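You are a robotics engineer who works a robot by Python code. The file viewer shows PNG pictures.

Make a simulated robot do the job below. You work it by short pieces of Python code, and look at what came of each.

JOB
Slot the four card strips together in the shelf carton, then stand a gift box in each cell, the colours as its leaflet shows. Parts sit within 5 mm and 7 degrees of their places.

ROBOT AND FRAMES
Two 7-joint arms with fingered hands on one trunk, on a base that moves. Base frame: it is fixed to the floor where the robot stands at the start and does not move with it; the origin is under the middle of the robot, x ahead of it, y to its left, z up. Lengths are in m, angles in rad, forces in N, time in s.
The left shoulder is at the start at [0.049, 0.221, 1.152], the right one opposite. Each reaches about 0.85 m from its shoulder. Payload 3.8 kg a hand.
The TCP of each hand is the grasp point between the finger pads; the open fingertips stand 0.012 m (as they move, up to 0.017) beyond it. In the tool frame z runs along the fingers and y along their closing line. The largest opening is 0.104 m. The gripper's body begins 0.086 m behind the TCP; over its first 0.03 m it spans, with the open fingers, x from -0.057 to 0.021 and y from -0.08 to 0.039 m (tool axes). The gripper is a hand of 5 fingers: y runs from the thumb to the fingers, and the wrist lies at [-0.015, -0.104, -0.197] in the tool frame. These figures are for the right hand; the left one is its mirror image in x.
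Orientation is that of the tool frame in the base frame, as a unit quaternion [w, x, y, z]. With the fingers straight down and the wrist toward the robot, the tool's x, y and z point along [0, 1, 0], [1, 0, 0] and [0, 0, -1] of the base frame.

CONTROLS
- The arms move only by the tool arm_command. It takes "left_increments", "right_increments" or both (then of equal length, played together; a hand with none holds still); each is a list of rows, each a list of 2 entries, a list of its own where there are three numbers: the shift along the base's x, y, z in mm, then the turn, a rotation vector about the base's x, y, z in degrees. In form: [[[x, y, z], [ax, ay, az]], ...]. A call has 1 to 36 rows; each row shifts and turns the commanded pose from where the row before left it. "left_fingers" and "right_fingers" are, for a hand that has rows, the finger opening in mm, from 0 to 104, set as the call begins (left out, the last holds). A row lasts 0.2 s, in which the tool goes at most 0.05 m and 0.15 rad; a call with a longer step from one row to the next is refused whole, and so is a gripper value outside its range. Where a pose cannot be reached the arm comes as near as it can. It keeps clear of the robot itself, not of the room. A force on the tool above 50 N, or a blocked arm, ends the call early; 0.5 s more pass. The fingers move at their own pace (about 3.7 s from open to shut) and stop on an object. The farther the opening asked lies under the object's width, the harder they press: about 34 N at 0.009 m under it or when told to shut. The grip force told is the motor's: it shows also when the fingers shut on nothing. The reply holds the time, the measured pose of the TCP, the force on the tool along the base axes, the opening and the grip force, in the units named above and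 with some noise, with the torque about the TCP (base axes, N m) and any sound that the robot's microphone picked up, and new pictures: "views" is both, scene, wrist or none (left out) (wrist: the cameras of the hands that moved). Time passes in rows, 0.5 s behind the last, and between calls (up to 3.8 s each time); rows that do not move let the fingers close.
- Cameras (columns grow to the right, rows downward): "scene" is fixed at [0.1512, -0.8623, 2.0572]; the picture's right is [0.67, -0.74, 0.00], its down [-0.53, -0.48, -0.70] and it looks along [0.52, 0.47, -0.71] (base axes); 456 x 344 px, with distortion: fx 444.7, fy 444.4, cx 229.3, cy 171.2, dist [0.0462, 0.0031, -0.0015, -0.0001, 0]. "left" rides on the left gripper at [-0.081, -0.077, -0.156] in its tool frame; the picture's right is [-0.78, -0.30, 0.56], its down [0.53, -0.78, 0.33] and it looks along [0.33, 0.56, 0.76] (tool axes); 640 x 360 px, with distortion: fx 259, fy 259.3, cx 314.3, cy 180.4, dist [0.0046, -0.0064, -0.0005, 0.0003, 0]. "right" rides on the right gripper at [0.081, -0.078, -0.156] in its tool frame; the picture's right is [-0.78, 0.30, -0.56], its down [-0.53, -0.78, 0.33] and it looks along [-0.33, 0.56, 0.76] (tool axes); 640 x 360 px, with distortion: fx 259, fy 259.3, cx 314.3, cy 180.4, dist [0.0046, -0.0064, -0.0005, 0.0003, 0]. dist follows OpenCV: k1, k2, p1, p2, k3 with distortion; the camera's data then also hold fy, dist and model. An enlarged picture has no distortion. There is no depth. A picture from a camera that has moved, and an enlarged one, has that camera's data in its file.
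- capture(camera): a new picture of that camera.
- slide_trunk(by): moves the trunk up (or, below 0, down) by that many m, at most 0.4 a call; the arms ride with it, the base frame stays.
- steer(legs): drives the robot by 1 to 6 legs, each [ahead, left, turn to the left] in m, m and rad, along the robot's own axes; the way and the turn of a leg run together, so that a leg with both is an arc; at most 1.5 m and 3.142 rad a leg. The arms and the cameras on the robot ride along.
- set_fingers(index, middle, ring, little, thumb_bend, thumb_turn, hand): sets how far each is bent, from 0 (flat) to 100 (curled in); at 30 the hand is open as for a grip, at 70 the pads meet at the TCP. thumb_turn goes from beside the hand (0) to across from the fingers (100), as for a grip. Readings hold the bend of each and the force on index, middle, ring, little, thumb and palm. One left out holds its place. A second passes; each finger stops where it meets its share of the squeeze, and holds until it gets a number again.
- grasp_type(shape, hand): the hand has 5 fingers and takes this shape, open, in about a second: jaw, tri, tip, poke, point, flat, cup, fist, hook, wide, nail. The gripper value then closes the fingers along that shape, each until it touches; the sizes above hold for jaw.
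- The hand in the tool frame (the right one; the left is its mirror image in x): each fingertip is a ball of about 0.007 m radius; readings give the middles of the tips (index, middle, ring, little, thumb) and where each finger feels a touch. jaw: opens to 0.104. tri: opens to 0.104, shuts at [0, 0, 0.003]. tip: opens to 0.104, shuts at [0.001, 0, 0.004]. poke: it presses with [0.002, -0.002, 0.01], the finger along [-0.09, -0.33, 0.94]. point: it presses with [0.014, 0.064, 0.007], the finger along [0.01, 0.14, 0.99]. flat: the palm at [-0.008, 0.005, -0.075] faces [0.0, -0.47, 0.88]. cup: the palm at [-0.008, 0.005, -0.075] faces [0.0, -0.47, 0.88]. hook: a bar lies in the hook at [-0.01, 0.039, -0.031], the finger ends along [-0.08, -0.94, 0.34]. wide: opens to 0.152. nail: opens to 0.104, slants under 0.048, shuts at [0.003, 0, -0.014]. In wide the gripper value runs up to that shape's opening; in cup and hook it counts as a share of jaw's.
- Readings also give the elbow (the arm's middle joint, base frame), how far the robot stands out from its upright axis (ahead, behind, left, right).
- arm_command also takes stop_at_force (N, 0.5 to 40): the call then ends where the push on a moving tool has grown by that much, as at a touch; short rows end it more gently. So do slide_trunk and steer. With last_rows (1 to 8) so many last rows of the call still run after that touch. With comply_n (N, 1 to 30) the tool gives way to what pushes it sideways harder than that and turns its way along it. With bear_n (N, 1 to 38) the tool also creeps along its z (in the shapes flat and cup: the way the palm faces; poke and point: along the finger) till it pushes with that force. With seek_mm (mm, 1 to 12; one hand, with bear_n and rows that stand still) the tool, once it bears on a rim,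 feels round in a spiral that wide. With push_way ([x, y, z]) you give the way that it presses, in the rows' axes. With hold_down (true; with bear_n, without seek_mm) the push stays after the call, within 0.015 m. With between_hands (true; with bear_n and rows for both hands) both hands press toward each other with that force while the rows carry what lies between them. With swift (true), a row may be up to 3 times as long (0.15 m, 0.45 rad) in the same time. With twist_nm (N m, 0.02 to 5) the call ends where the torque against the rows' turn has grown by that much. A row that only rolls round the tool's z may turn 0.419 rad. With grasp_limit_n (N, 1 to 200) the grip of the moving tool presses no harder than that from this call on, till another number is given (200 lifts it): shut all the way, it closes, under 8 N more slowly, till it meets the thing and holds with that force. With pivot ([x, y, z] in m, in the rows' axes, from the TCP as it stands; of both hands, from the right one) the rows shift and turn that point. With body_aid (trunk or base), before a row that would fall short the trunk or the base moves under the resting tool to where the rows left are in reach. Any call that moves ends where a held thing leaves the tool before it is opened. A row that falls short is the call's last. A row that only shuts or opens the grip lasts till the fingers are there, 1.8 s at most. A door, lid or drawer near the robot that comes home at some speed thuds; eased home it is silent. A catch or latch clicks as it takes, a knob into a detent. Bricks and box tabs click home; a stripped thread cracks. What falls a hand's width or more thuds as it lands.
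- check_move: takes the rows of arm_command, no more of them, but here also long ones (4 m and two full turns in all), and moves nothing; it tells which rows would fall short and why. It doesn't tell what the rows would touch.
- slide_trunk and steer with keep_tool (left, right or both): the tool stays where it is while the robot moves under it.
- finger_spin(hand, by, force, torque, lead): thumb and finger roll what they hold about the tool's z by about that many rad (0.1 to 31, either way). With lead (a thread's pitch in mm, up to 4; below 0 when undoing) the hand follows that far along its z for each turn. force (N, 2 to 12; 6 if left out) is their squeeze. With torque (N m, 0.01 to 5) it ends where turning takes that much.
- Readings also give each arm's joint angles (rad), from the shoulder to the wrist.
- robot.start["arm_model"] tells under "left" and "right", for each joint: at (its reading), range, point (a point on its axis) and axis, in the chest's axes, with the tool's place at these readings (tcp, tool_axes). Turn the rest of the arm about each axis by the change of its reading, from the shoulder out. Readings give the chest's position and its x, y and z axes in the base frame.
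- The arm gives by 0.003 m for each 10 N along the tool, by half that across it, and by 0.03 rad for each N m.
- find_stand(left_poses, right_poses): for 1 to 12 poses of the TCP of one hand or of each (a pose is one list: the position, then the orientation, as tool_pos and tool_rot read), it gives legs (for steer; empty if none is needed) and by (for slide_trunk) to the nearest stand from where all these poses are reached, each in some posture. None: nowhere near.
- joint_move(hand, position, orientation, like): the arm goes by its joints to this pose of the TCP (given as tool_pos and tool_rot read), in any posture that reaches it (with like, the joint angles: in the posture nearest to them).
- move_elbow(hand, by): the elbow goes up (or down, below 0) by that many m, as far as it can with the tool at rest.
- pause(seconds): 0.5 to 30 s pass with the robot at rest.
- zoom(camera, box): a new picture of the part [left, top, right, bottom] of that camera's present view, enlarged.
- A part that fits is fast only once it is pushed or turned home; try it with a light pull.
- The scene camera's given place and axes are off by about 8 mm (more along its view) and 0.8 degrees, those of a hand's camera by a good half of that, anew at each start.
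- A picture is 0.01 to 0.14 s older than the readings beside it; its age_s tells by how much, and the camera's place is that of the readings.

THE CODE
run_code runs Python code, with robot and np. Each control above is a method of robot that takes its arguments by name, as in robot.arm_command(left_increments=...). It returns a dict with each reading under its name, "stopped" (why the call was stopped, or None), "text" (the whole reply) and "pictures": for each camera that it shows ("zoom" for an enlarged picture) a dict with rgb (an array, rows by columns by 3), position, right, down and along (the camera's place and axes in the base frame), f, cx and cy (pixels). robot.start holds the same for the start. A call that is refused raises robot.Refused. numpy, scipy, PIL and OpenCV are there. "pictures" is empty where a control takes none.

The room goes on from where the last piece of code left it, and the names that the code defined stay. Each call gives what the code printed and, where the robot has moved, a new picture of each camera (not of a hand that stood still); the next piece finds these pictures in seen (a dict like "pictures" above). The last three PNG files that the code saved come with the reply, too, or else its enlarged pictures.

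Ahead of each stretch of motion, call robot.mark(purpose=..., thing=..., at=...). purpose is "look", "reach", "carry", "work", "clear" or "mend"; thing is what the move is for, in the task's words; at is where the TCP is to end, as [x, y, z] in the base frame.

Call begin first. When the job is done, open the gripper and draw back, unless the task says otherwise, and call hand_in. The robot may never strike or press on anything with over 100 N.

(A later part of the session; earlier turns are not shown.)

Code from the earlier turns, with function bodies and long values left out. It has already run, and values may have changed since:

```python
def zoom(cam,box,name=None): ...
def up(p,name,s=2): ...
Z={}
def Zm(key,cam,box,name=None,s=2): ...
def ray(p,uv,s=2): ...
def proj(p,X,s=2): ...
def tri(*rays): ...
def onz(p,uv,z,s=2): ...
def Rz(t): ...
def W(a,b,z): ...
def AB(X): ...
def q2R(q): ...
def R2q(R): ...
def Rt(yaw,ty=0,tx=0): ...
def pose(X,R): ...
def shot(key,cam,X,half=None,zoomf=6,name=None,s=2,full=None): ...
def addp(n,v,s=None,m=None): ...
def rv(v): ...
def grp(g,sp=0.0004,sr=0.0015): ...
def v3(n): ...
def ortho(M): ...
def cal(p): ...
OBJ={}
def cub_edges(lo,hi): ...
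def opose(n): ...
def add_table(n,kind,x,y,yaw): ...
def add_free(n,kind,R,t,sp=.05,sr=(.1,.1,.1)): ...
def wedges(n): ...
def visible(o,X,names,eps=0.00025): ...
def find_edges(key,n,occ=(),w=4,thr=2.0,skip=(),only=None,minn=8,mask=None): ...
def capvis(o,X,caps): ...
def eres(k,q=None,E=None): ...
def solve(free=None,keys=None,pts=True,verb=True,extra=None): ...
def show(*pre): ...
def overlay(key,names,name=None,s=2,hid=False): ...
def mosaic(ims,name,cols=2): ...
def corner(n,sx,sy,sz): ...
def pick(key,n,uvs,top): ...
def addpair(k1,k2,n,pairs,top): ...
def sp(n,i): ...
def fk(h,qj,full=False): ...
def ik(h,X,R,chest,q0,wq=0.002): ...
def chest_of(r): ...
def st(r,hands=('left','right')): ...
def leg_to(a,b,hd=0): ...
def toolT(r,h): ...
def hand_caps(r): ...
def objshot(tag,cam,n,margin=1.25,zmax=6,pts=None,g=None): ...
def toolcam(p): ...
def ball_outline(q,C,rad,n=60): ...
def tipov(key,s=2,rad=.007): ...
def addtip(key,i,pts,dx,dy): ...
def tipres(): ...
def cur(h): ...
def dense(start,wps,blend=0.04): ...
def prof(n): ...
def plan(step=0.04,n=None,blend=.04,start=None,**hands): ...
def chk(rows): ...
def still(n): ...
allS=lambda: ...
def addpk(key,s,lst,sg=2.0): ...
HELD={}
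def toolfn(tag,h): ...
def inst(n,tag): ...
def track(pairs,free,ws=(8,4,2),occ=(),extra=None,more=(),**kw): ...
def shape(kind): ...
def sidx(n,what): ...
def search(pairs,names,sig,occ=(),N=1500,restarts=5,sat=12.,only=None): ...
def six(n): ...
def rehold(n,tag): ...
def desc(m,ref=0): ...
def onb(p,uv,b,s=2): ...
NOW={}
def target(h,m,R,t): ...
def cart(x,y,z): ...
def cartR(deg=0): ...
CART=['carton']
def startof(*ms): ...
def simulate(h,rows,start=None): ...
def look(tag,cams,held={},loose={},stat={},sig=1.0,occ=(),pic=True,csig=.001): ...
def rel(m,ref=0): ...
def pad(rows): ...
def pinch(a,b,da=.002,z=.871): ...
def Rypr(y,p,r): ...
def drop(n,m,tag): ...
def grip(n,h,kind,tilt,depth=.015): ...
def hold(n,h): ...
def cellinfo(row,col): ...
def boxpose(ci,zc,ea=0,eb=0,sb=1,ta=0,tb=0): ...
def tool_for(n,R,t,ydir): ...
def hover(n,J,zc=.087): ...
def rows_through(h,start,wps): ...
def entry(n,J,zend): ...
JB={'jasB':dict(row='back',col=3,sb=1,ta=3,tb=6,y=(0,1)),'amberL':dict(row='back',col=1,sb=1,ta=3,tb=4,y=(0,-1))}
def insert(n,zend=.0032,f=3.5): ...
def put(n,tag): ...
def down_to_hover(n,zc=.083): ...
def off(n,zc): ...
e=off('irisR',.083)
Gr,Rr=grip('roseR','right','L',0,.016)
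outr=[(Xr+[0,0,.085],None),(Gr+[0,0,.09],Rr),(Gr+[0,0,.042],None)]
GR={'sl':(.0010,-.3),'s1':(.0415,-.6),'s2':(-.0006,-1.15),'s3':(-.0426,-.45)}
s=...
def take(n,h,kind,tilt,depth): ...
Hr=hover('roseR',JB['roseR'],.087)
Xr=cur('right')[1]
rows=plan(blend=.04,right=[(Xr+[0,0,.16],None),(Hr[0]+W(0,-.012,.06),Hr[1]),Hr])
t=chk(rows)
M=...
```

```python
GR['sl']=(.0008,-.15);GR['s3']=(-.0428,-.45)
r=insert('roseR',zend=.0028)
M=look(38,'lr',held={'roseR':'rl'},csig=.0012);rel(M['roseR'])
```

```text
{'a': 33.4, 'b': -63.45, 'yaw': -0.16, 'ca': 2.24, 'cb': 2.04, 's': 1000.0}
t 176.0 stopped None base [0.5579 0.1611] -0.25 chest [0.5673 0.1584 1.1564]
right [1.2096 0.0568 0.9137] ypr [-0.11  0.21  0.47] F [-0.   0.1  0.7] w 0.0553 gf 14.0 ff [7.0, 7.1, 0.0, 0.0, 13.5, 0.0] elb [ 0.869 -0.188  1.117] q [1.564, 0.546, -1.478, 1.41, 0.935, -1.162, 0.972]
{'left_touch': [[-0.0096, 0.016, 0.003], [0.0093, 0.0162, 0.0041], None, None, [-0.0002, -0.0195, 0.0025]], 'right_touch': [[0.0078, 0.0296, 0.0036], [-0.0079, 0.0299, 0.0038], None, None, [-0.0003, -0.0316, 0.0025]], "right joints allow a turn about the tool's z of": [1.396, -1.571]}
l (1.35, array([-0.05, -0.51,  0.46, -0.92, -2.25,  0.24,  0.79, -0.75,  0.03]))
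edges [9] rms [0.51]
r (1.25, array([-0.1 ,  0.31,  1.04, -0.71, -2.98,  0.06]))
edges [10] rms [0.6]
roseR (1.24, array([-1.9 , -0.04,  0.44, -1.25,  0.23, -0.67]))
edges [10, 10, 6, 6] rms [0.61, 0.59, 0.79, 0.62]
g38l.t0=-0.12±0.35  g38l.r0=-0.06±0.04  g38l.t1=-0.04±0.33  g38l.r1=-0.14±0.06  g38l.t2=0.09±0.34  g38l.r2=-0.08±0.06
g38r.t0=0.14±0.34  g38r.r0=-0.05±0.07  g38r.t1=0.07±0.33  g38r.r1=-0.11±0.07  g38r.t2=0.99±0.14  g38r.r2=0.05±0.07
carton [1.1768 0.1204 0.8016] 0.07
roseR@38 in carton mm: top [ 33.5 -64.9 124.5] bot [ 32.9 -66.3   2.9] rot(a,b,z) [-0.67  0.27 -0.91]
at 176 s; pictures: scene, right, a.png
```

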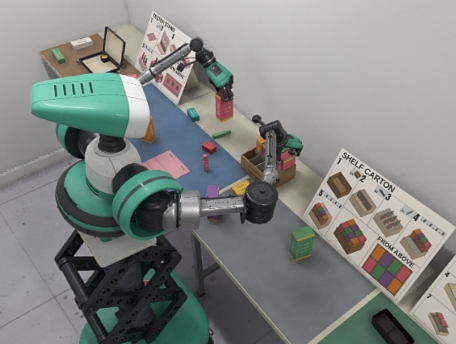

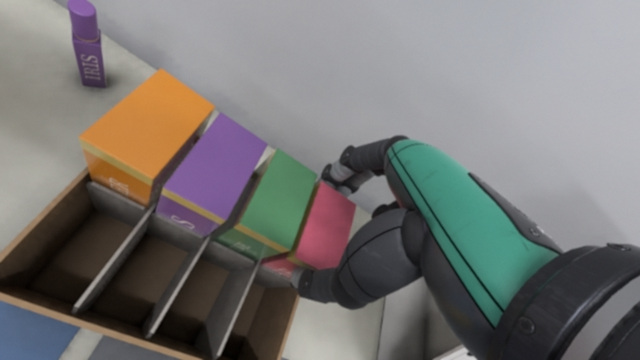

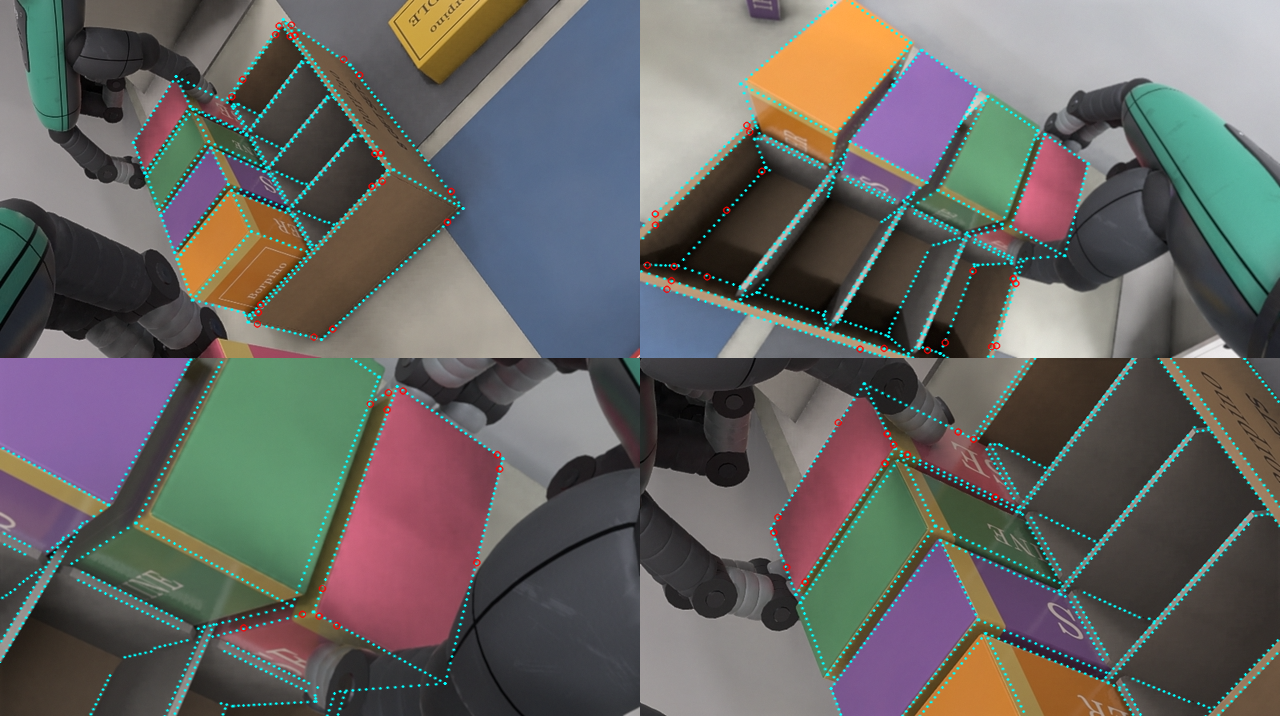

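```python
put('roseR',38);Xr=cur('right')[1]
robot.mark(purpose='clear',thing='pink gift box',at=list(Xr+[0,0,.08]))
r=st(robot.arm_command(right_increments=still(2),right_fingers=79),['right'])
Gr,Rr=grip('jasR','right','L',0,.009);Hl=hover('roseB',JB['roseB'],.087)
robot.mark(purpose='carry',thing='pink gift box',at=list(Hl[0]-[0,0,.087]))
outr=[(Xr+[0,0,.075],None),(Gr+[0,0,.075],Rr),(Gr+[0,0,.035],None)]
rows=pad({**plan(right=outr),'left_increments':still(7)+plan(step=.03,blend=.03,left=[(Hl[0]+W(-.008,.004,.045),Hl[1]),Hl])['left_increments']});t=chk(rows)
if t.startswith('every'):
    r=st(robot.arm_command(**rows));NOW['jasR']='jasR'
    M=look(39,'ls',held={'roseB':'ls'},loose={'jasR':'r','s1':'ls','s2':'ls'},sig=1.2);rel(M['roseB']);rel(M['s1'],-90);rel(M['s2'],-90);desc(M['jasR'],-15.5)
```

```text
t 177.7 stopped None base [0.5579 0.1611] -0.25 chest [0.5673 0.1583 1.1564]
right [1.21   0.0577 0.9123] ypr [-0.11  0.21  0.47] F [-0.8  0.1  0.7] w 0.08 gf 0.0 ff [0.0, 0.0, 0.0, 0.0, 0.1, 0.1] elb [ 0.869 -0.188  1.117] q [1.562, 0.545, -1.478, 1.408, 0.935, -1.162, 0.972]
{'left_mean force': [-0.08, -0.18, -0.62], 'left_touch': [[-0.0092, 0.0164, 0.003], [0.0093, 0.017, 0.0044], None, None, [0.0008, -0.0204, 0.0035]], 'right_mean force': [0.35, -0.37, 0.54], "right joints allow a turn about the tool's z of": [1.396, -1.571]}
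18 rows: every row is in reach
left fingertips at the last pose, as now bent (base frame): [[1.139, -0.058, 0.994], [1.156, -0.061, 1.0], [1.152, -0.028, 1.069], [1.161, -0.029, 1.078], [1.157, -0.015, 0.994]]
right fingertips at the last pose, as now bent (base frame): [[0.991, -0.453, 0.949], [0.982, -0.469, 0.949], [0.928, -0.459, 1.01], [0.922, -0.47, 1.017], [0.904, -0.419, 0.951]]
t 181.9 stopped None base [0.5579 0.1611] -0.25 chest [0.5674 0.1582 1.1559]
left [1.1359 0.1919 0.9971] ypr [-90.53  -4.85  21.62] F [ 0.6  0.1 -0.8] w 0.0304 gf 14.3 ff [6.2, 7.3, 0.0, 0.1, 13.6, 0.1] elb [0.848 0.512 1.051] q [1.241, 0.546, -0.852, 1.592, 1.417, -1.237, -0.874]
right [ 1.0132 -0.245   0.9535] ypr [-15.41  -0.04  -0.16] F [-0.7 -0.1  0.6] w 0.08 gf 0.1 ff [0.0, 0.0, 0.0, 0.1, 0.0, 0.0] elb [ 0.603 -0.354  1.157] q [1.47, 1.682, -1.342, 2.161, 1.107, -1.098, 0.873]
{'left_touch': [[-0.0095, 0.0177, 0.0026], [0.0098, 0.0157, 0.0036], None, None, [0.0005, -0.0201, 0.003]], "left joints allow a turn about the tool's z of": [2.269, -2.443], "right joints allow a turn about the tool's z of": [2.269, -3.491]}
l (1.31, array([-0.04,  0.48,  1.25, -1.22, -3.  , -0.17, -0.09, -0.19, -0.11]))
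edges [11] rms [0.38]
jasR (1.02, array([-0.97,  0.44,  0.2 , -0.32]))
s1 (0.87, array([ 1.03,  1.52,  0.06, -0.07,  0.04, -1.11]))
s2 (1.86, array([ 0.05,  0.28,  4.11, -1.36,  0.3 , -0.17]))
roseB (1.43, array([-1.  ,  0.59, -1.81, -1.81,  0.43, -0.23]))
edges [11, 10, 9, 0, 1, 4, 3, 7, 8] rms [0.42, 0.28, 0.62, 0.03, 0.14, 0.38, 0.64, 0.52]
g39l.t0=0.26±0.25  g39l.r0=-0.08±0.05  g39l.t1=0.90±0.24  g39l.r1=-0.21±0.06  g39l.t2=0.89±0.22  g39l.r2=0.05±0.05
g39r.t0=0.00±0.40  g39r.r0=0.03±0.06  g39r.t1=-0.00±0.40  g39r.r1=0.01±0.05  g39r.t2=-0.15±0.22  g39r.r2=0.00±0.09
carton [1.1767 0.121  0.8016] 0.03
roseB@39 in carton mm: top [-40.1  74.9 212. ] bot [-34.4  62.9  91.1] rot(a,b,z) [-5.64 -2.72 -0.56]
s1~39_ in carton mm: top [ 0.2 42.2 73. ] bot [ 0.2 42.2  3.1] rot(a,b,z) [ 0.    0.   -1.39]
s2~39_ in carton mm: top [ 0.3 -0.  73.4] bot [0.3 0.  3.5] rot(a,b,z) [ 0.04  0.04 -1.39]
jasR~39_ top [ 1.014  -0.2421  0.9232] bot [ 1.014  -0.2421  0.8016] rot(a,b,z) [0.   0.   0.02]
at 182 s; pictures: scene, right, left, a.png
```

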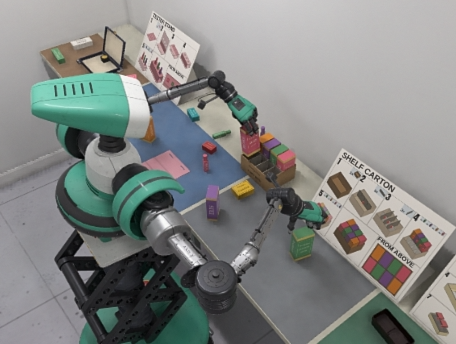

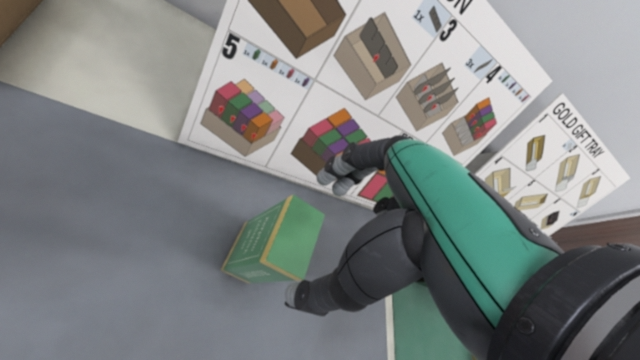

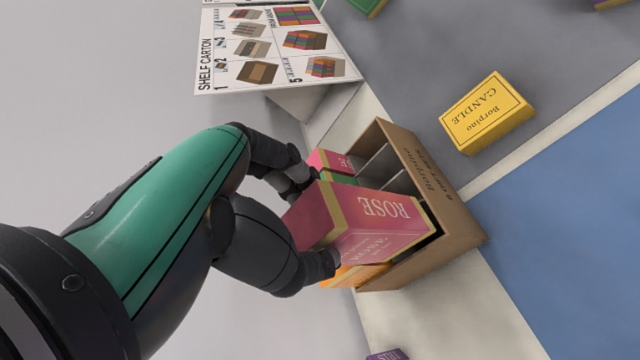

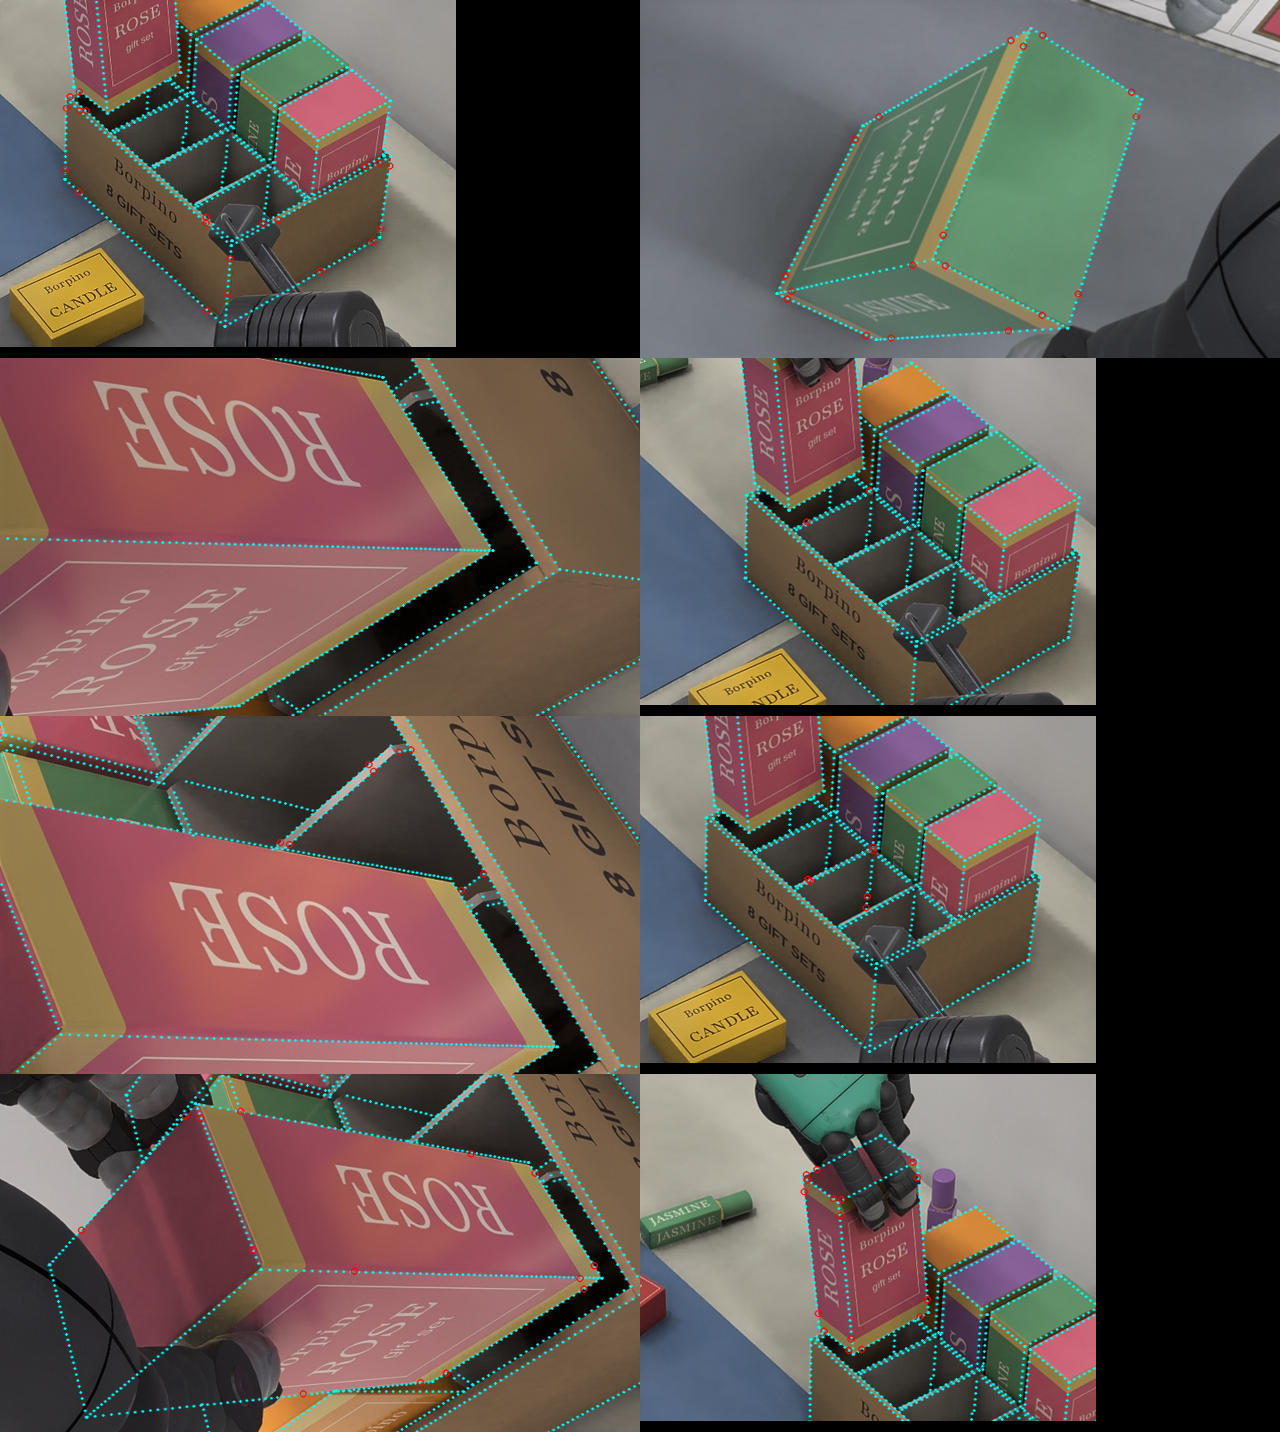

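```python
GR['s1']=(.0418,-.8);GR['s2']=(-.0003,-1.3);NOW['s1']='s1~33_'
r=insert('roseB',zend=.0028)
M=look(40,'ls',held={'roseB':'ls'},csig=.0012);rel(M['roseB'])
```

```text
{'a': -32.4, 'b': 63.05, 'yaw': -0.28, 'ca': 3.43, 'cb': 2.65, 's': -1000.0}
t 187.0 stopped None base [0.5579 0.1611] -0.25 chest [0.5671 0.1581 1.156 ]
left [1.1423 0.1797 0.911 ] ypr [-90.69   0.88  19.  ] F [1.4 0.3 3. ] w 0.0304 gf 14.2 ff [6.6, 7.5, 0.0, 0.0, 13.9, 0.1] elb [0.848 0.49  1.031] q [1.182, 0.471, -0.953, 1.482, 1.312, -1.194, -0.92]
{'left_touch': [[-0.0086, 0.0168, 0.0035], [0.0086, 0.0173, 0.0037], None, None, [0.0002, -0.0203, 0.0032]], "left joints allow a turn about the tool's z of": [2.269, -2.967]}
l (1.34, array([-0.25,  0.82,  1.46, -0.12, -1.02,  0.01, -0.14, -0.88,  0.16]))
edges [10] rms [0.43]
roseB (1.3, array([ 0.3 , -1.41, -1.09,  0.46, -0.42,  0.17]))
edges [10, 8, 4, 6] rms [0.47, 0.3, 0.35, 0.44]
g40l.t0=-0.09±0.25  g40l.r0=0.08±0.06  g40l.t1=1.11±0.23  g40l.r1=-0.10±0.06  g40l.t2=0.80±0.25  g40l.r2=0.05±0.06
carton [1.1767 0.1209 0.8016] 0.11
roseB@40 in carton mm: top [-32.9  62.5 126.4] bot [-31.4  62.2   4.8] rot(a,b,z) [-0.13 -0.67 -0.46]
at 187 s; pictures: scene, left, a.png
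```

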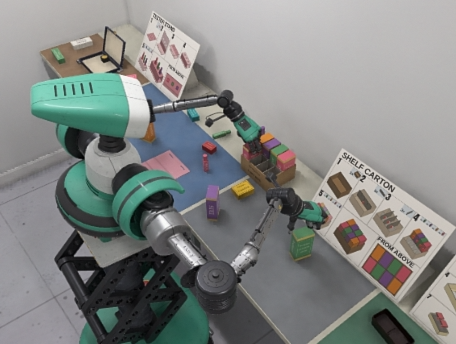

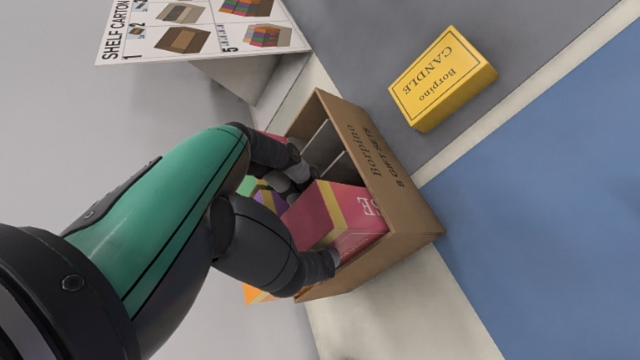

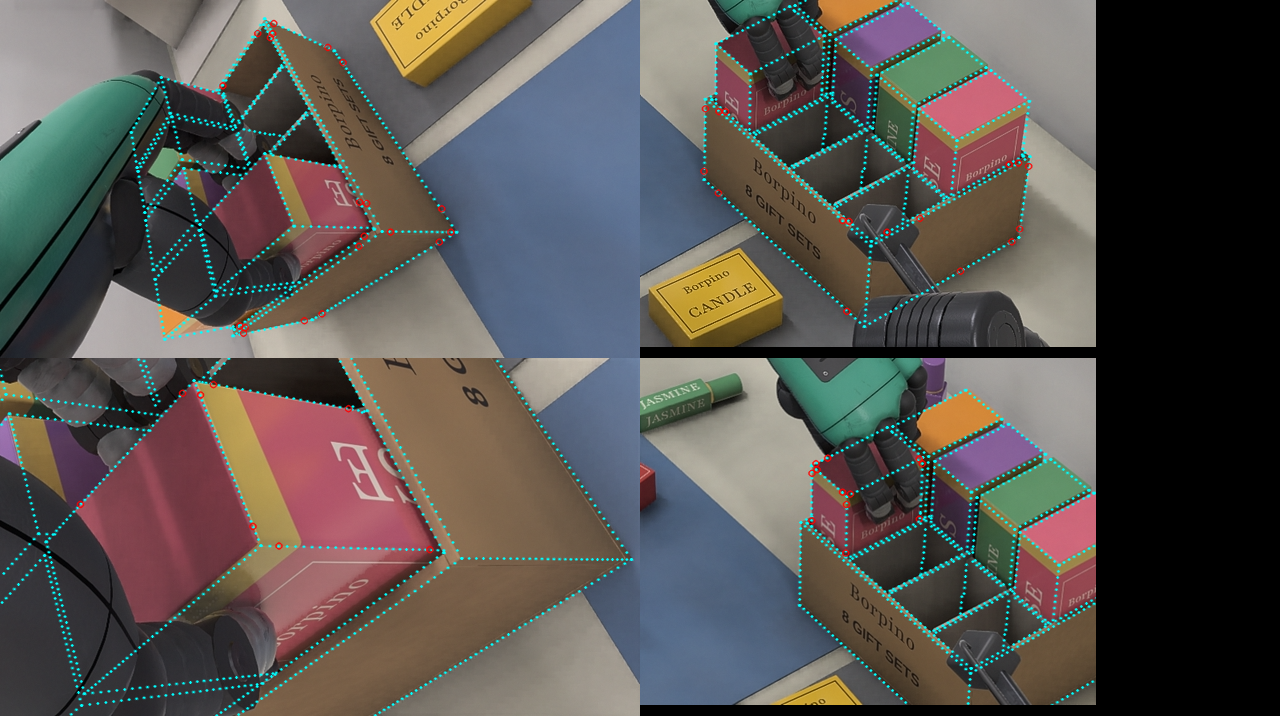

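```python
put('roseB',40);Xl=cur('left')[1]
Gr,Rr=grip('jasR','right','L',0,.0085)
robot.mark(purpose='reach',thing='green gift box',at=list(Gr))
rows=plan(step=.012,blend=.008,right=[(Gr+[0,0,.018],Rr),(Gr,None)]);rows['left_increments']=still(len(rows['right_increments']))
r=st(robot.arm_command(**rows,left_fingers=54));print(AB(cur('right')[1]),AB(Gr))
for tilt in(18,10):
    G,Rg=grip('amberM','left','W',tilt,.018)
    outl=[(Xl+[0,0,.075],None),(G+[0,0,.08],Rg),(G+[0,0,.042],None)]
    t=chk(plan(n=36,left=outl+[(G,None),(G+[0,0,.16],None),(W(1.13,.057,1.06),Rt(-90,tilt)),(W(1.143,.057,.91),None)]))
    print(simulate('left',plan(left=outl))[::5])
```

```text
t 188.3 stopped None base [0.5579 0.1612] -0.25 chest [0.5674 0.1581 1.1559]
left [1.1425 0.1804 0.91  ] ypr [-90.56   0.97  18.99] F [-0.2  0.2  0. ] w 0.0529 gf 0.0 ff [0.0, 0.0, 0.1, 0.1, 0.0, 0.0] elb [0.848 0.49  1.031] q [1.18, 0.471, -0.955, 1.48, 1.312, -1.194, -0.92]
right [ 1.0135 -0.241   0.9185] ypr [-15.41   0.12  -0.2 ] F [-0.9  0.2  0.9] w 0.08 gf 0.0 ff [0.0, 0.1, 0.1, 0.0, 0.0, 0.0] elb [ 0.608 -0.358  1.156] q [1.407, 1.669, -1.391, 2.159, 1.016, -1.021, 0.937]
{"left joints allow a turn about the tool's z of": [2.269, -2.967], "right joints allow a turn about the tool's z of": [2.269, -3.491]}
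[ 1.0138 -0.2407  0.9187] [ 1.014  -0.2421  0.9182]
36 rows: left hand would fall short: row 14 (row 14: joint 4 at its end (1 is at the shoulder); short by 0.029 m and 0.122 rad; another posture of the arm reaches the last pose; with body_aid the robot looks for a place from which the rows are in reach)
left fingertips at the last pose, as now bent (base frame): [[1.118, -0.202, 0.904], [1.134, -0.206, 0.909], [1.139, -0.165, 0.973], [1.148, -0.166, 0.983], [1.139, -0.137, 0.907]]
[[ 1.14  0.18  0.92  1.2   0.47 -0.95  1.48  1.32 -1.21 -0.91  0.    0.85  0.49  1.03]
 [ 1.1   0.24  0.99  1.19  0.71 -0.86  1.84  1.22 -1.3  -0.46  0.    0.82  0.55  1.05]
 [ 1.03  0.36  0.99  1.01  1.14 -0.72  2.27  1.03 -1.34  0.17  0.    0.73  0.64  1.08]
 [ 0.96  0.48  0.99  0.93  1.68 -0.69  2.49  1.04 -1.28  0.71  0.    0.61  0.67  1.18]
 [ 0.9   0.59  0.98  0.95  2.06 -0.83  2.49  1.08 -1.25  1.05  0.    0.54  0.65  1.25]]
36 rows: every row is in reach
left fingertips at the last pose, as now bent (base frame): [[1.117, -0.201, 0.905], [1.134, -0.206, 0.908], [1.147, -0.167, 0.972], [1.157, -0.168, 0.98], [1.138, -0.136, 0.907]]
[[ 1.14  0.18  0.92  1.2   0.47 -0.95  1.48  1.32 -1.21 -0.91  0.    0.85  0.49  1.03]
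 [ 1.1   0.24  0.99  1.18  0.71 -0.85  1.84  1.24 -1.29 -0.46  0.    0.82  0.55  1.05]
 [ 1.03  0.36  0.99  0.97  1.18 -0.68  2.26  1.1  -1.27  0.16  0.    0.72  0.64  1.08]
 [ 0.96  0.48  0.99  0.92  1.8  -0.71  2.48  1.14 -1.09  0.72  0.    0.59  0.67  1.2 ]
 [ 0.9   0.59  0.98  1.    2.17 -0.92  2.49  1.17 -1.04  1.04  0.    0.51  0.63  1.26]]
at 188 s; pictures: scene, right, left
```

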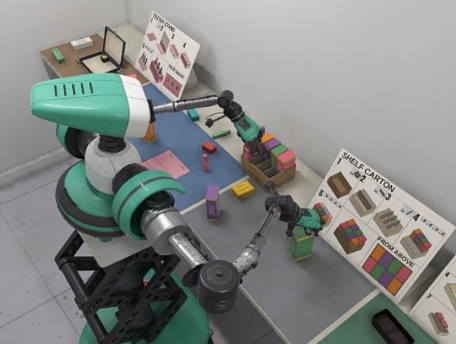

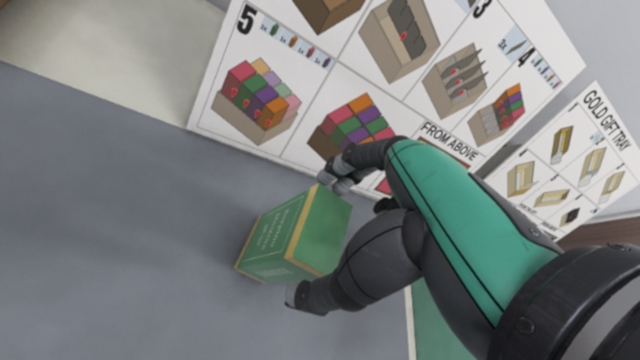

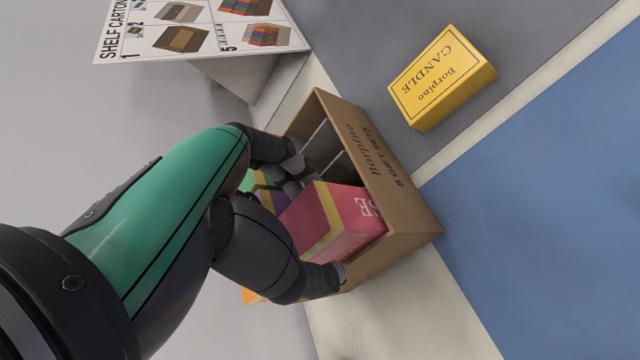

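```python
r=st(robot.arm_command(right_increments=still(2),right_fingers=45,grasp_limit_n=12),['right']);print(r['right_fingertips'])
assert r['right_grasp_force']>9 and min(r['right_finger forces'][:2])>3
hold('jasR','right')
JB['jasR']=dict(row='front',col=2,sb=-1,ta=3,tb=6,y=(1,0))
G,Rg=grip('amberM','left','W',6,.016);Xl=cur('left')[1];Xr=cur('right')[1];Hr=hover('jasR',JB['jasR'],.087)
outl=[(Xl+[0,0,.075],None),(W(.98,.56,.99),Rt(-25,10)),(G+[0,0,.075],Rg),(G+[0,0,.04],None)]
t1=chk(plan(n=36,left=outl+[(G,None),(G+[0,0,.15],None),(W(1.0,.52,1.06),Rt(-30,6)),(W(1.13,.057,1.06),Rt(-90,6)),(W(1.143,.057,.91),None)]))
robot.mark(purpose='carry',thing='green gift box',at=list(Hr[0]-[0,0,.07]))
rows=pad({**plan(left=outl),'right_increments':still(3)+plan(step=.035,right=[(Xr+[0,0,.145],None),(Hr[0]+W(-.010,-.010,.055),Hr[1]),Hr])['right_increments']});t=chk(rows)
if t.startswith('every') and t1.startswith('every'):
    r=st(robot.arm_command(**rows));NOW['amberM']='amberM'
    M=look(41,'r',held={'jasR':'r'},loose={'amberM':'l','s1':'r','s2':'r'},sig=1.2);rel(M['jasR']);rel(M['s1'],-90);rel(M['s2'],-90);desc(M['amberM'],113.8);show(OBJ['jasR@']['par'])
```

```text
t 189.8 stopped None base [0.5579 0.1611] -0.25 chest [0.5674 0.1582 1.1559]
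right [ 1.0136 -0.2411  0.9184] ypr [-15.41   0.12  -0.2 ] F [ 0.1  0.1 -0.4] w 0.056 gf 11.9 ff [5.7, 5.6, 0.0, 0.1, 11.4, 0.0] elb [ 0.609 -0.358  1.155] q [1.407, 1.669, -1.393, 2.159, 1.016, -1.021, 0.937]
{'left_mean force': [0.15, 0.21, -0.15], 'right_mean force': [0.34, 0.0, 0.27], 'right_touch': [[0.0081, 0.0297, 0.0041], [-0.0094, 0.0299, 0.0044], None, None, [-0.0003, -0.0315, 0.0032]], "right joints allow a turn about the tool's z of": [2.269, -3.491]}
[[0.008, 0.0345, 0.0039], [-0.0089, 0.0336, 0.0048], [-0.0252, -0.0066, -0.062], [-0.0356, -0.0068, -0.0683], [-0.0001, -0.0365, 0.0023]]
36 rows: every row is in reach
left fingertips at the last pose, as now bent (base frame): [[1.116, -0.201, 0.905], [1.133, -0.206, 0.907], [1.151, -0.167, 0.968], [1.161, -0.169, 0.976], [1.138, -0.136, 0.907]]
23 rows: every row is in reach
left fingertips at the last pose, as now bent (base frame): [[1.03, 0.403, 0.946], [1.028, 0.42, 0.948], [0.985, 0.421, 1.008], [0.982, 0.431, 1.016], [0.962, 0.397, 0.948]]
right fingertips at the last pose, as now bent (base frame): [[1.178, -0.098, 1.006], [1.173, -0.114, 1.005], [1.125, -0.127, 1.066], [1.122, -0.139, 1.071], [1.106, -0.091, 1.003]]
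t 194.9 stopped None base [0.5579 0.1612] -0.25 chest [0.5667 0.1596 1.157 ]
left [0.8968 0.5943 0.95  ] ypr [24.02  0.08  5.96] F [-0.2 -0.1 -0.9] w 0.0539 gf 0.0 ff [0.1, 0.0, 0.0, 0.1, 0.1, 0.0] elb [0.515 0.627 1.285] q [0.848, 2.232, -0.949, 2.485, 1.08, -0.829, 1.162]
right [1.1381 0.13   1.0071] ypr [-0.69 -2.86  6.1 ] F [ 0.4 -0.1 -0.6] w 0.0555 gf 12.4 ff [5.9, 5.8, 0.1, 0.0, 11.7, 0.1] elb [ 0.868 -0.191  1.148] q [1.672, 0.557, -1.405, 1.731, 0.953, -1.367, 1.234]
{'right_touch': [[0.0086, 0.0308, 0.0042], [-0.0091, 0.0298, 0.0038], None, None, [0.0007, -0.0316, 0.004]], "left joints allow a turn about the tool's z of": [0.349, -1.047], "right joints allow a turn about the tool's z of": [1.92, -2.443]}
r (1.5, array([ 0.1 ,  1.17,  1.85,  0.21, -1.57,  0.45, -0.47, -0.81,  0.38]))
edges [8] rms [1.01]
amberM (1.25, array([ 0.41, -0.3 , -0.54, -0.74]))
s1 (1.21, array([ 0.91, -0.82,  0.05, -0.04, -0.  ,  0.59]))
s2 (0.95, array([-0.84,  0.13, -0.04, -0.01,  0.05, -0.05]))
jasR (1.36, array([-1.12, -0.25,  0.36,  0.14, -0.62, -0.75]))
edges [9, 9, 0, 0, 9] rms [0.91, 0.65, 0.62]
g41l.t0=0.00±0.40  g41l.r0=-0.04±0.06  g41l.t1=0.00±0.40  g41l.r1=0.07±0.04  g41l.t2=-0.59±0.19  g41l.r2=-0.00±0.09
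g41r.t0=0.18±0.38  g41r.r0=0.00±0.08  g41r.t1=0.25±0.38  g41r.r1=-0.03±0.08  g41r.t2=0.29±0.39  g41r.r2=0.03±0.08
carton [1.1759 0.1192 0.8016] 0.37
jasR@41 in carton mm: top [-39.6   8.8 208.8] bot [-31.1  21.8  88.2] rot(a,b,z) [ 6.21 -3.93 -2.04]
s1~41_ in carton mm: top [ 1.2 42.9 73. ] bot [ 1.2 42.9  3.1] rot(a,b,z) [ 0.    0.   -0.83]
s2~41_ in carton mm: top [ 1.1  1.8 73. ] bot [1.1 1.8 3.1] rot(a,b,z) [ 0.    0.   -1.73]
amberM~41_ top [0.8966 0.5934 0.9232] bot [0.8966 0.5934 0.8016] rot(a,b,z) [ 0.    0.   -0.45]
jasR#41_.t0=-2.88±0.13  jasR#41_.r0=-0.14±0.06  jasR#41_.t1=0.61±0.09  jasR#41_.r1=-0.96±0.05  jasR#41_.t2=117.59±0.22  jasR#41_.r2=-1.16±0.10
at 195 s; pictures: scene, right, left, a.png
```

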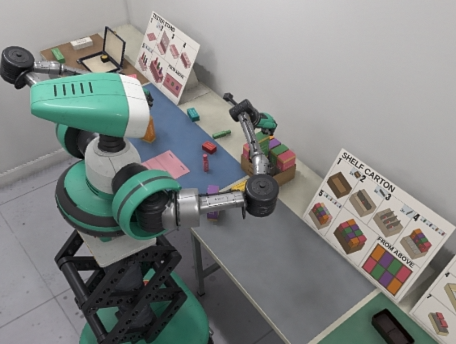

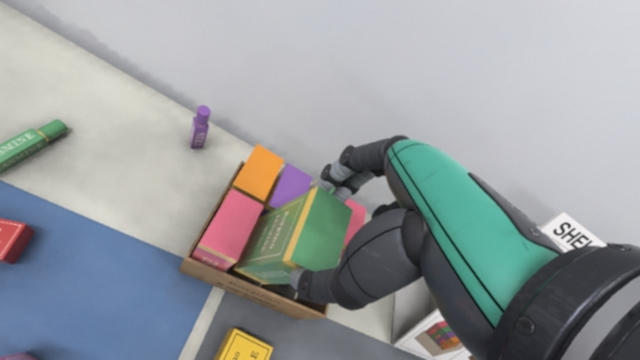

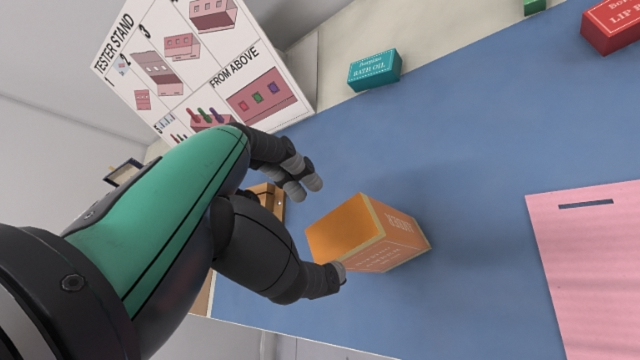

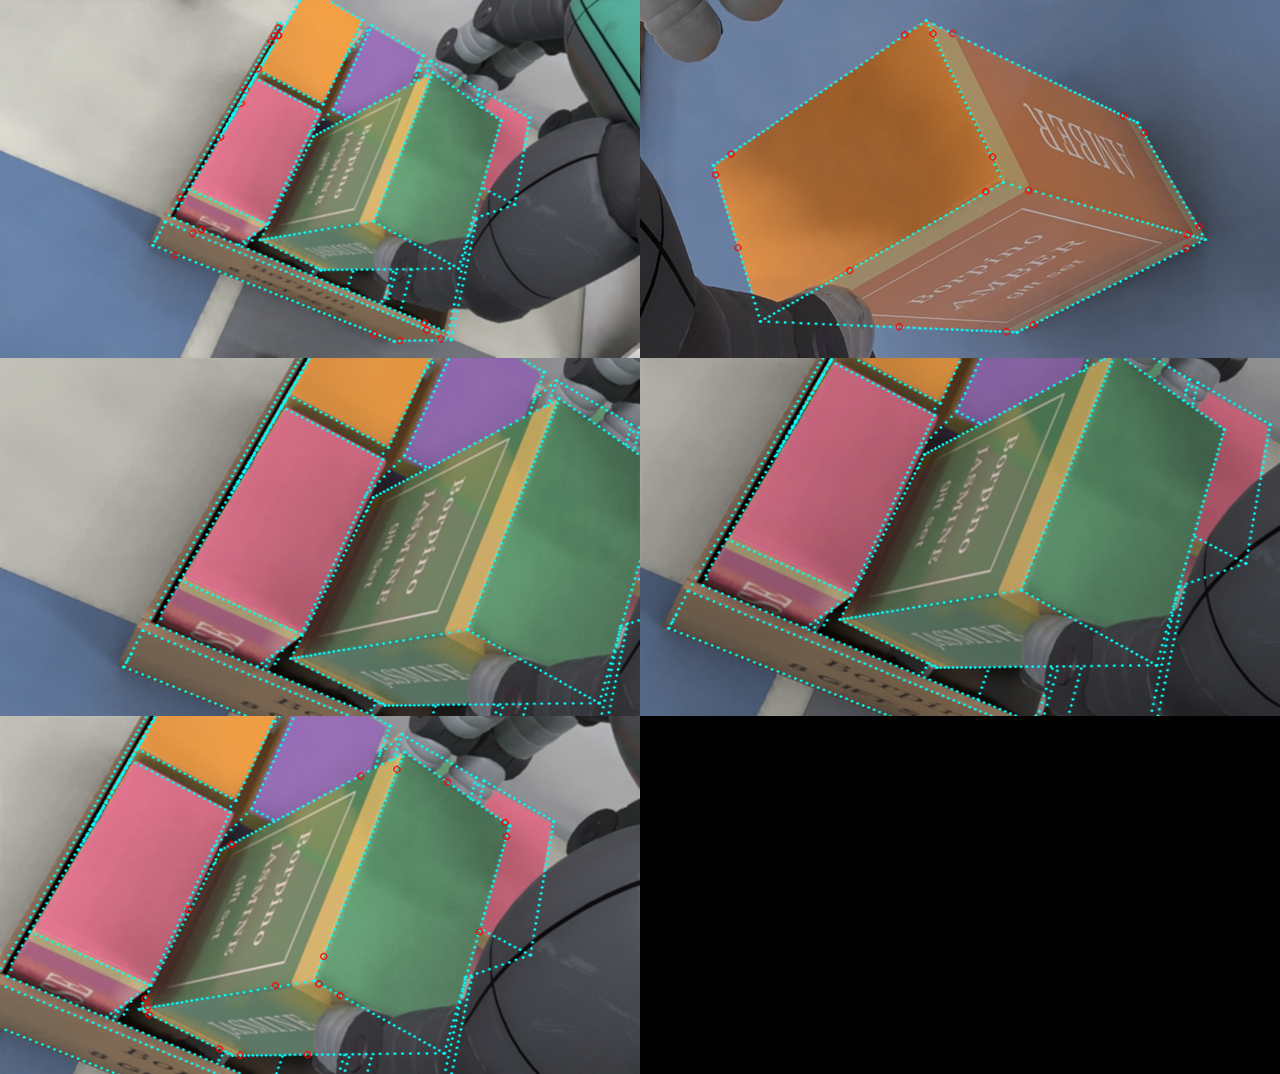

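```python
CART[0]='cart38_';NOW['s1']='s1~33_';NOW['s2']='s2~39_';rel(M['jasR'])
r=insert('jasR',zend=.0205)
M=look(42,'',held={'jasR':'r'});rel(M['jasR'])
k=objshot(42,'scene',CART[0],margin=1.4);up(Z[k],'b.png')
```

```text
jasR@41 in carton mm: top [-40.5   7.3 208.8] bot [-32.1  20.3  88.2] rot(a,b,z) [ 6.22 -3.91 -1.74]
{'a': -32.46, 'b': 21.35, 'yaw': -0.74, 'ca': 3.33, 'cb': 3.05, 's': -1000.0}
t 199.0 stopped None base [0.5579 0.1611] -0.25 chest [0.5668 0.1595 1.1569]
right [1.1452 0.1447 0.9417] ypr [ 0.3   0.86 -0.33] F [ 1.   0.6 -1.4] w 0.0551 gf 12.0 ff [5.7, 5.8, 0.0, 0.0, 11.6, 0.0] elb [ 0.883 -0.157  1.129] q [1.606, 0.429, -1.48, 1.585, 0.899, -1.368, 1.187]
{'right_touch': [[0.0085, 0.0298, 0.004], [-0.0079, 0.0299, 0.0037], None, None, [0.001, -0.0323, 0.0021]], "right joints allow a turn about the tool's z of": [1.571, -2.094]}
jasR (1.1, array([ 0.62,  0.15, -0.09,  0.59, -0.03,  0.83]))
edges [6] rms [0.54]
g42r.t0=0.00±0.40  g42r.r0=-0.00±0.09  g42r.t1=-0.00±0.40  g42r.r1=-0.00±0.09  g42r.t2=0.00±0.40  g42r.r2=0.00±0.09
jasR@42 in carton mm: top [-32.3  21.1 142.9] bot [-32.2  21.6  21.3] rot(a,b,z) [ 0.23 -0.05  0.09]
at 199 s; pictures: scene, right, a.png, b.png
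```

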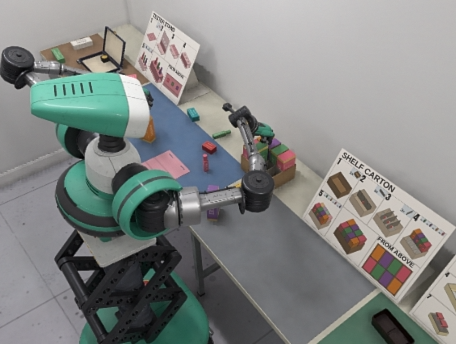

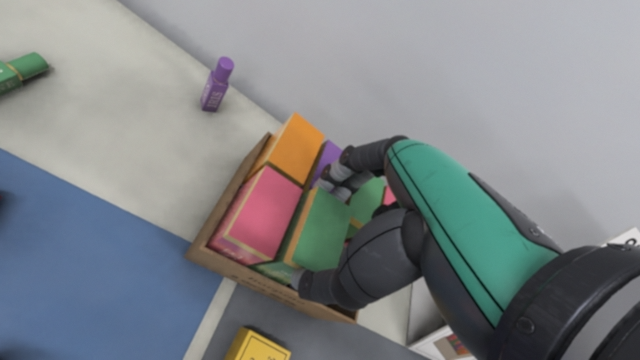

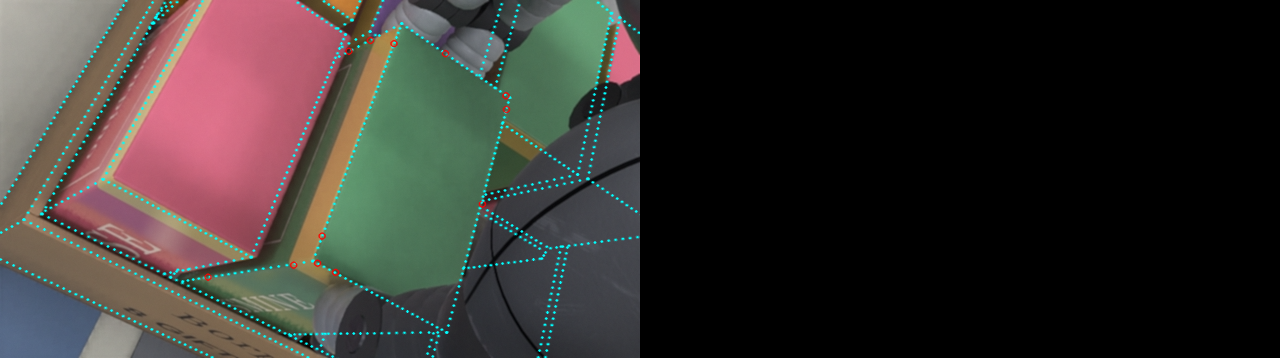

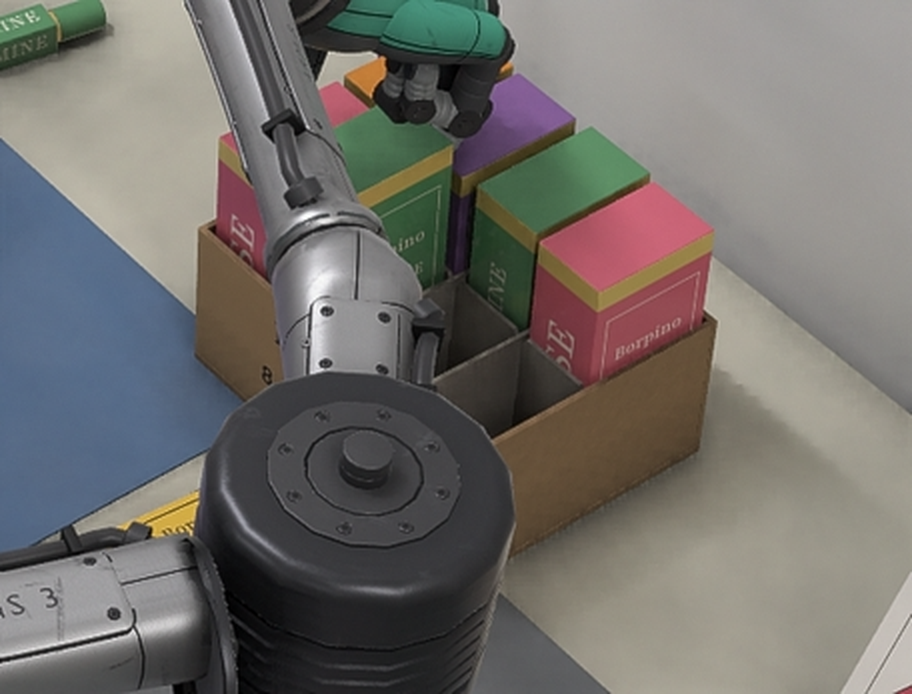

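```python
put('jasR',42);Xr=cur('right')[1]
robot.mark(purpose='clear',thing='green gift box',at=list(Xr+[0,0,.07]))
r=st(robot.arm_command(right_increments=still(2),right_fingers=70),['right'])
robot.mark(purpose='reach',thing='orange gift box',at=list(grip('amberM','left','W',6,.016)[0]))
take('amberM','left','W',6,.016)
JB['amberM']=dict(row='front',col=4,sb=-1,ta=3,tb=4,y=(0,-1))
Xl=cur('left')[1];Hl=hover('amberM',JB['amberM'],.087)
robot.mark(purpose='carry',thing='orange gift box',at=list(Hl[0]-[0,0,.087]))
rows=pad({**plan(left=[(Xl+W(.015,0,.15),None),(W(1.0,.52,1.06),Rt(-30,6)),(Hl[0]+W(-.010,0,.06),Hl[1]),Hl]),**plan(step=.033,right=[(Xr+[0,0,.07],None),(W(1.10,-.17,1.03),Rt(70))])});t=chk(rows)
if t.startswith('every'):
    r=st(robot.arm_command(**rows))
    M=look(43,'rl',held={'amberM':'lr'},loose={'s3':'rl','s2':'rl'},sig=1.2);rel(M['amberM']);rel(M['s3'],-90);rel(M['s2'],-90)
```

```text
t 200.7 stopped None base [0.5579 0.1611] -0.25 chest [0.5667 0.1596 1.157 ]
right [1.1453 0.1446 0.9421] ypr [ 0.3   0.86 -0.33] F [0.3 0.1 0.6] w 0.0706 gf 0.1 ff [0.1, 0.1, 0.1, 0.0, 0.0, 0.0] elb [ 0.883 -0.157  1.129] q [1.606, 0.429, -1.478, 1.585, 0.899, -1.368, 1.187]
{'left_mean force': [0.07, 0.03, -0.04], 'right_mean force': [0.15, -0.07, -0.19], "right joints allow a turn about the tool's z of": [1.571, -2.094]}
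t 201.9 stopped None base [0.5579 0.1612] -0.25 chest [0.5667 0.1597 1.157 ]
left [0.8949 0.5936 0.9097] ypr [23.45  0.11  5.96] F [-0.2 -0.6 -0.2] w 0.0539 gf 0.1 ff [0.1, 0.0, 0.1, 0.0, 0.0, 0.1] elb [0.532 0.638 1.271] q [0.815, 2.155, -1.059, 2.477, 0.873, -0.806, 1.278]
{"left joints allow a turn about the tool's z of": [0.349, -1.222]}
t 203.4 stopped None base [0.5579 0.1611] -0.25 chest [0.5667 0.1596 1.157 ]
left [0.895  0.5938 0.9098] ypr [23.45  0.02  6.03] F [ 0.5 -0.2  0.6] w 0.0311 gf 13.5 ff [6.9, 6.7, 0.0, 0.0, 13.6, 0.1] elb [0.532 0.638 1.271] q [0.815, 2.155, -1.061, 2.477, 0.871, -0.808, 1.279]
{'left_mean force': [-0.07, -0.21, 0.16], 'left_touch': [[-0.0095, 0.0179, 0.0037], [0.0089, 0.0164, 0.0042], None, None, [0.0003, -0.0185, 0.0027]], 'right_mean force': [0.15, 0.08, 0.14], "left joints allow a turn about the tool's z of": [0.349, -1.222]}
28 rows: every row is in reach
left fingertips at the last pose, as now bent (base frame): [[1.114, -0.196, 0.993], [1.131, -0.2, 0.996], [1.142, -0.177, 1.066], [1.151, -0.18, 1.073], [1.132, -0.153, 0.999]]
right fingertips at the last pose, as now bent (base frame): [[1.059, -0.346, 1.025], [1.074, -0.354, 1.025], [1.062, -0.405, 1.085], [1.071, -0.413, 1.091], [1.022, -0.424, 1.026]]
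t 209.9 stopped None base [0.5579 0.1611] -0.25 chest [0.5668 0.1592 1.1572]
left [1.1408 0.0513 0.9991] ypr [-89.71   4.01   9.07] F [ 1.   0.1 -0.7] w 0.0306 gf 14.1 ff [6.4, 6.4, 0.0, 0.1, 12.8, 0.1] elb [0.894 0.357 1.104] q [1.471, -0.002, -0.946, 1.014, 1.286, -1.412, -0.764]
right [ 1.1008 -0.1721  1.0294] ypr [69.92  0.28  0.16] F [ 0.7  0.  -1. ] w 0.0706 gf 0.0 ff [0.0, 0.0, 0.0, 0.0, 0.0, 0.1] elb [ 0.764 -0.31   1.141] q [1.553, 1.098, -1.131, 1.339, 1.965, -1.489, -0.96]
{'left_touch': [[-0.0081, 0.0172, 0.0036], [0.0101, 0.0169, 0.0046], None, None, [0.0, -0.0193, 0.0032]], "left joints allow a turn about the tool's z of": [0.349, -2.443], "right joints allow a turn about the tool's z of": [3.84, -0.873]}
r (1.02, array([ 0.47,  0.61, -0.62,  0.62, -1.19,  0.29, -0.29, -0.65, -0.19]))
edges [9] rms [0.51]
l (1.15, array([ 1.13, -0.79,  0.47, -1.32, -2.03, -0.08]))
edges [8] rms [0.44]
s3 (1.24, array([-0.22, -0.85,  0.07,  0.24, -0.34, -0.42]))
s2 (1.03, array([-0.67,  0.8 ,  0.29, -0.13,  0.53,  1.62]))
amberM (1.29, array([ 1.5 , -1.74,  0.08, -0.43, -0.24,  1.29]))
edges [9, 9, 1, 4, 2, 5, 6, 8] rms [0.56, 0.43, 0.14, 0.1, 0.65, 0.68, 0.56, 0.51]
g43l.t0=0.34±0.32  g43l.r0=-0.07±0.07  g43l.t1=-0.05±0.34  g43l.r1=-0.18±0.05  g43l.t2=0.15±0.24  g43l.r2=-0.02±0.06
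g43r.t0=-0.16±0.34  g43r.r0=0.10±0.05  g43r.t1=0.06±0.34  g43r.r1=-0.07±0.05  g43r.t2=0.10±0.31  g43r.r2=0.06±0.06
carton [1.1757 0.1199 0.8016] 0.13
amberM@43 in carton mm: top [-37.7 -67.3 212.5] bot [-30.  -60.2  91.3] rot(a,b,z) [ 3.33 -3.65  1.49]
s3~43_ in carton mm: top [  0.4 -42.6  73. ] bot [  0.3 -42.9   3.1] rot(a,b,z) [-0.25  0.   -0.8 ]
s2~43_ in carton mm: top [ 1.6  2.4 73. ] bot [1.6 2.6 3.1] rot(a,b,z) [0.14 0.   0.23]
at 210 s; pictures: scene, right, left, a.png
```

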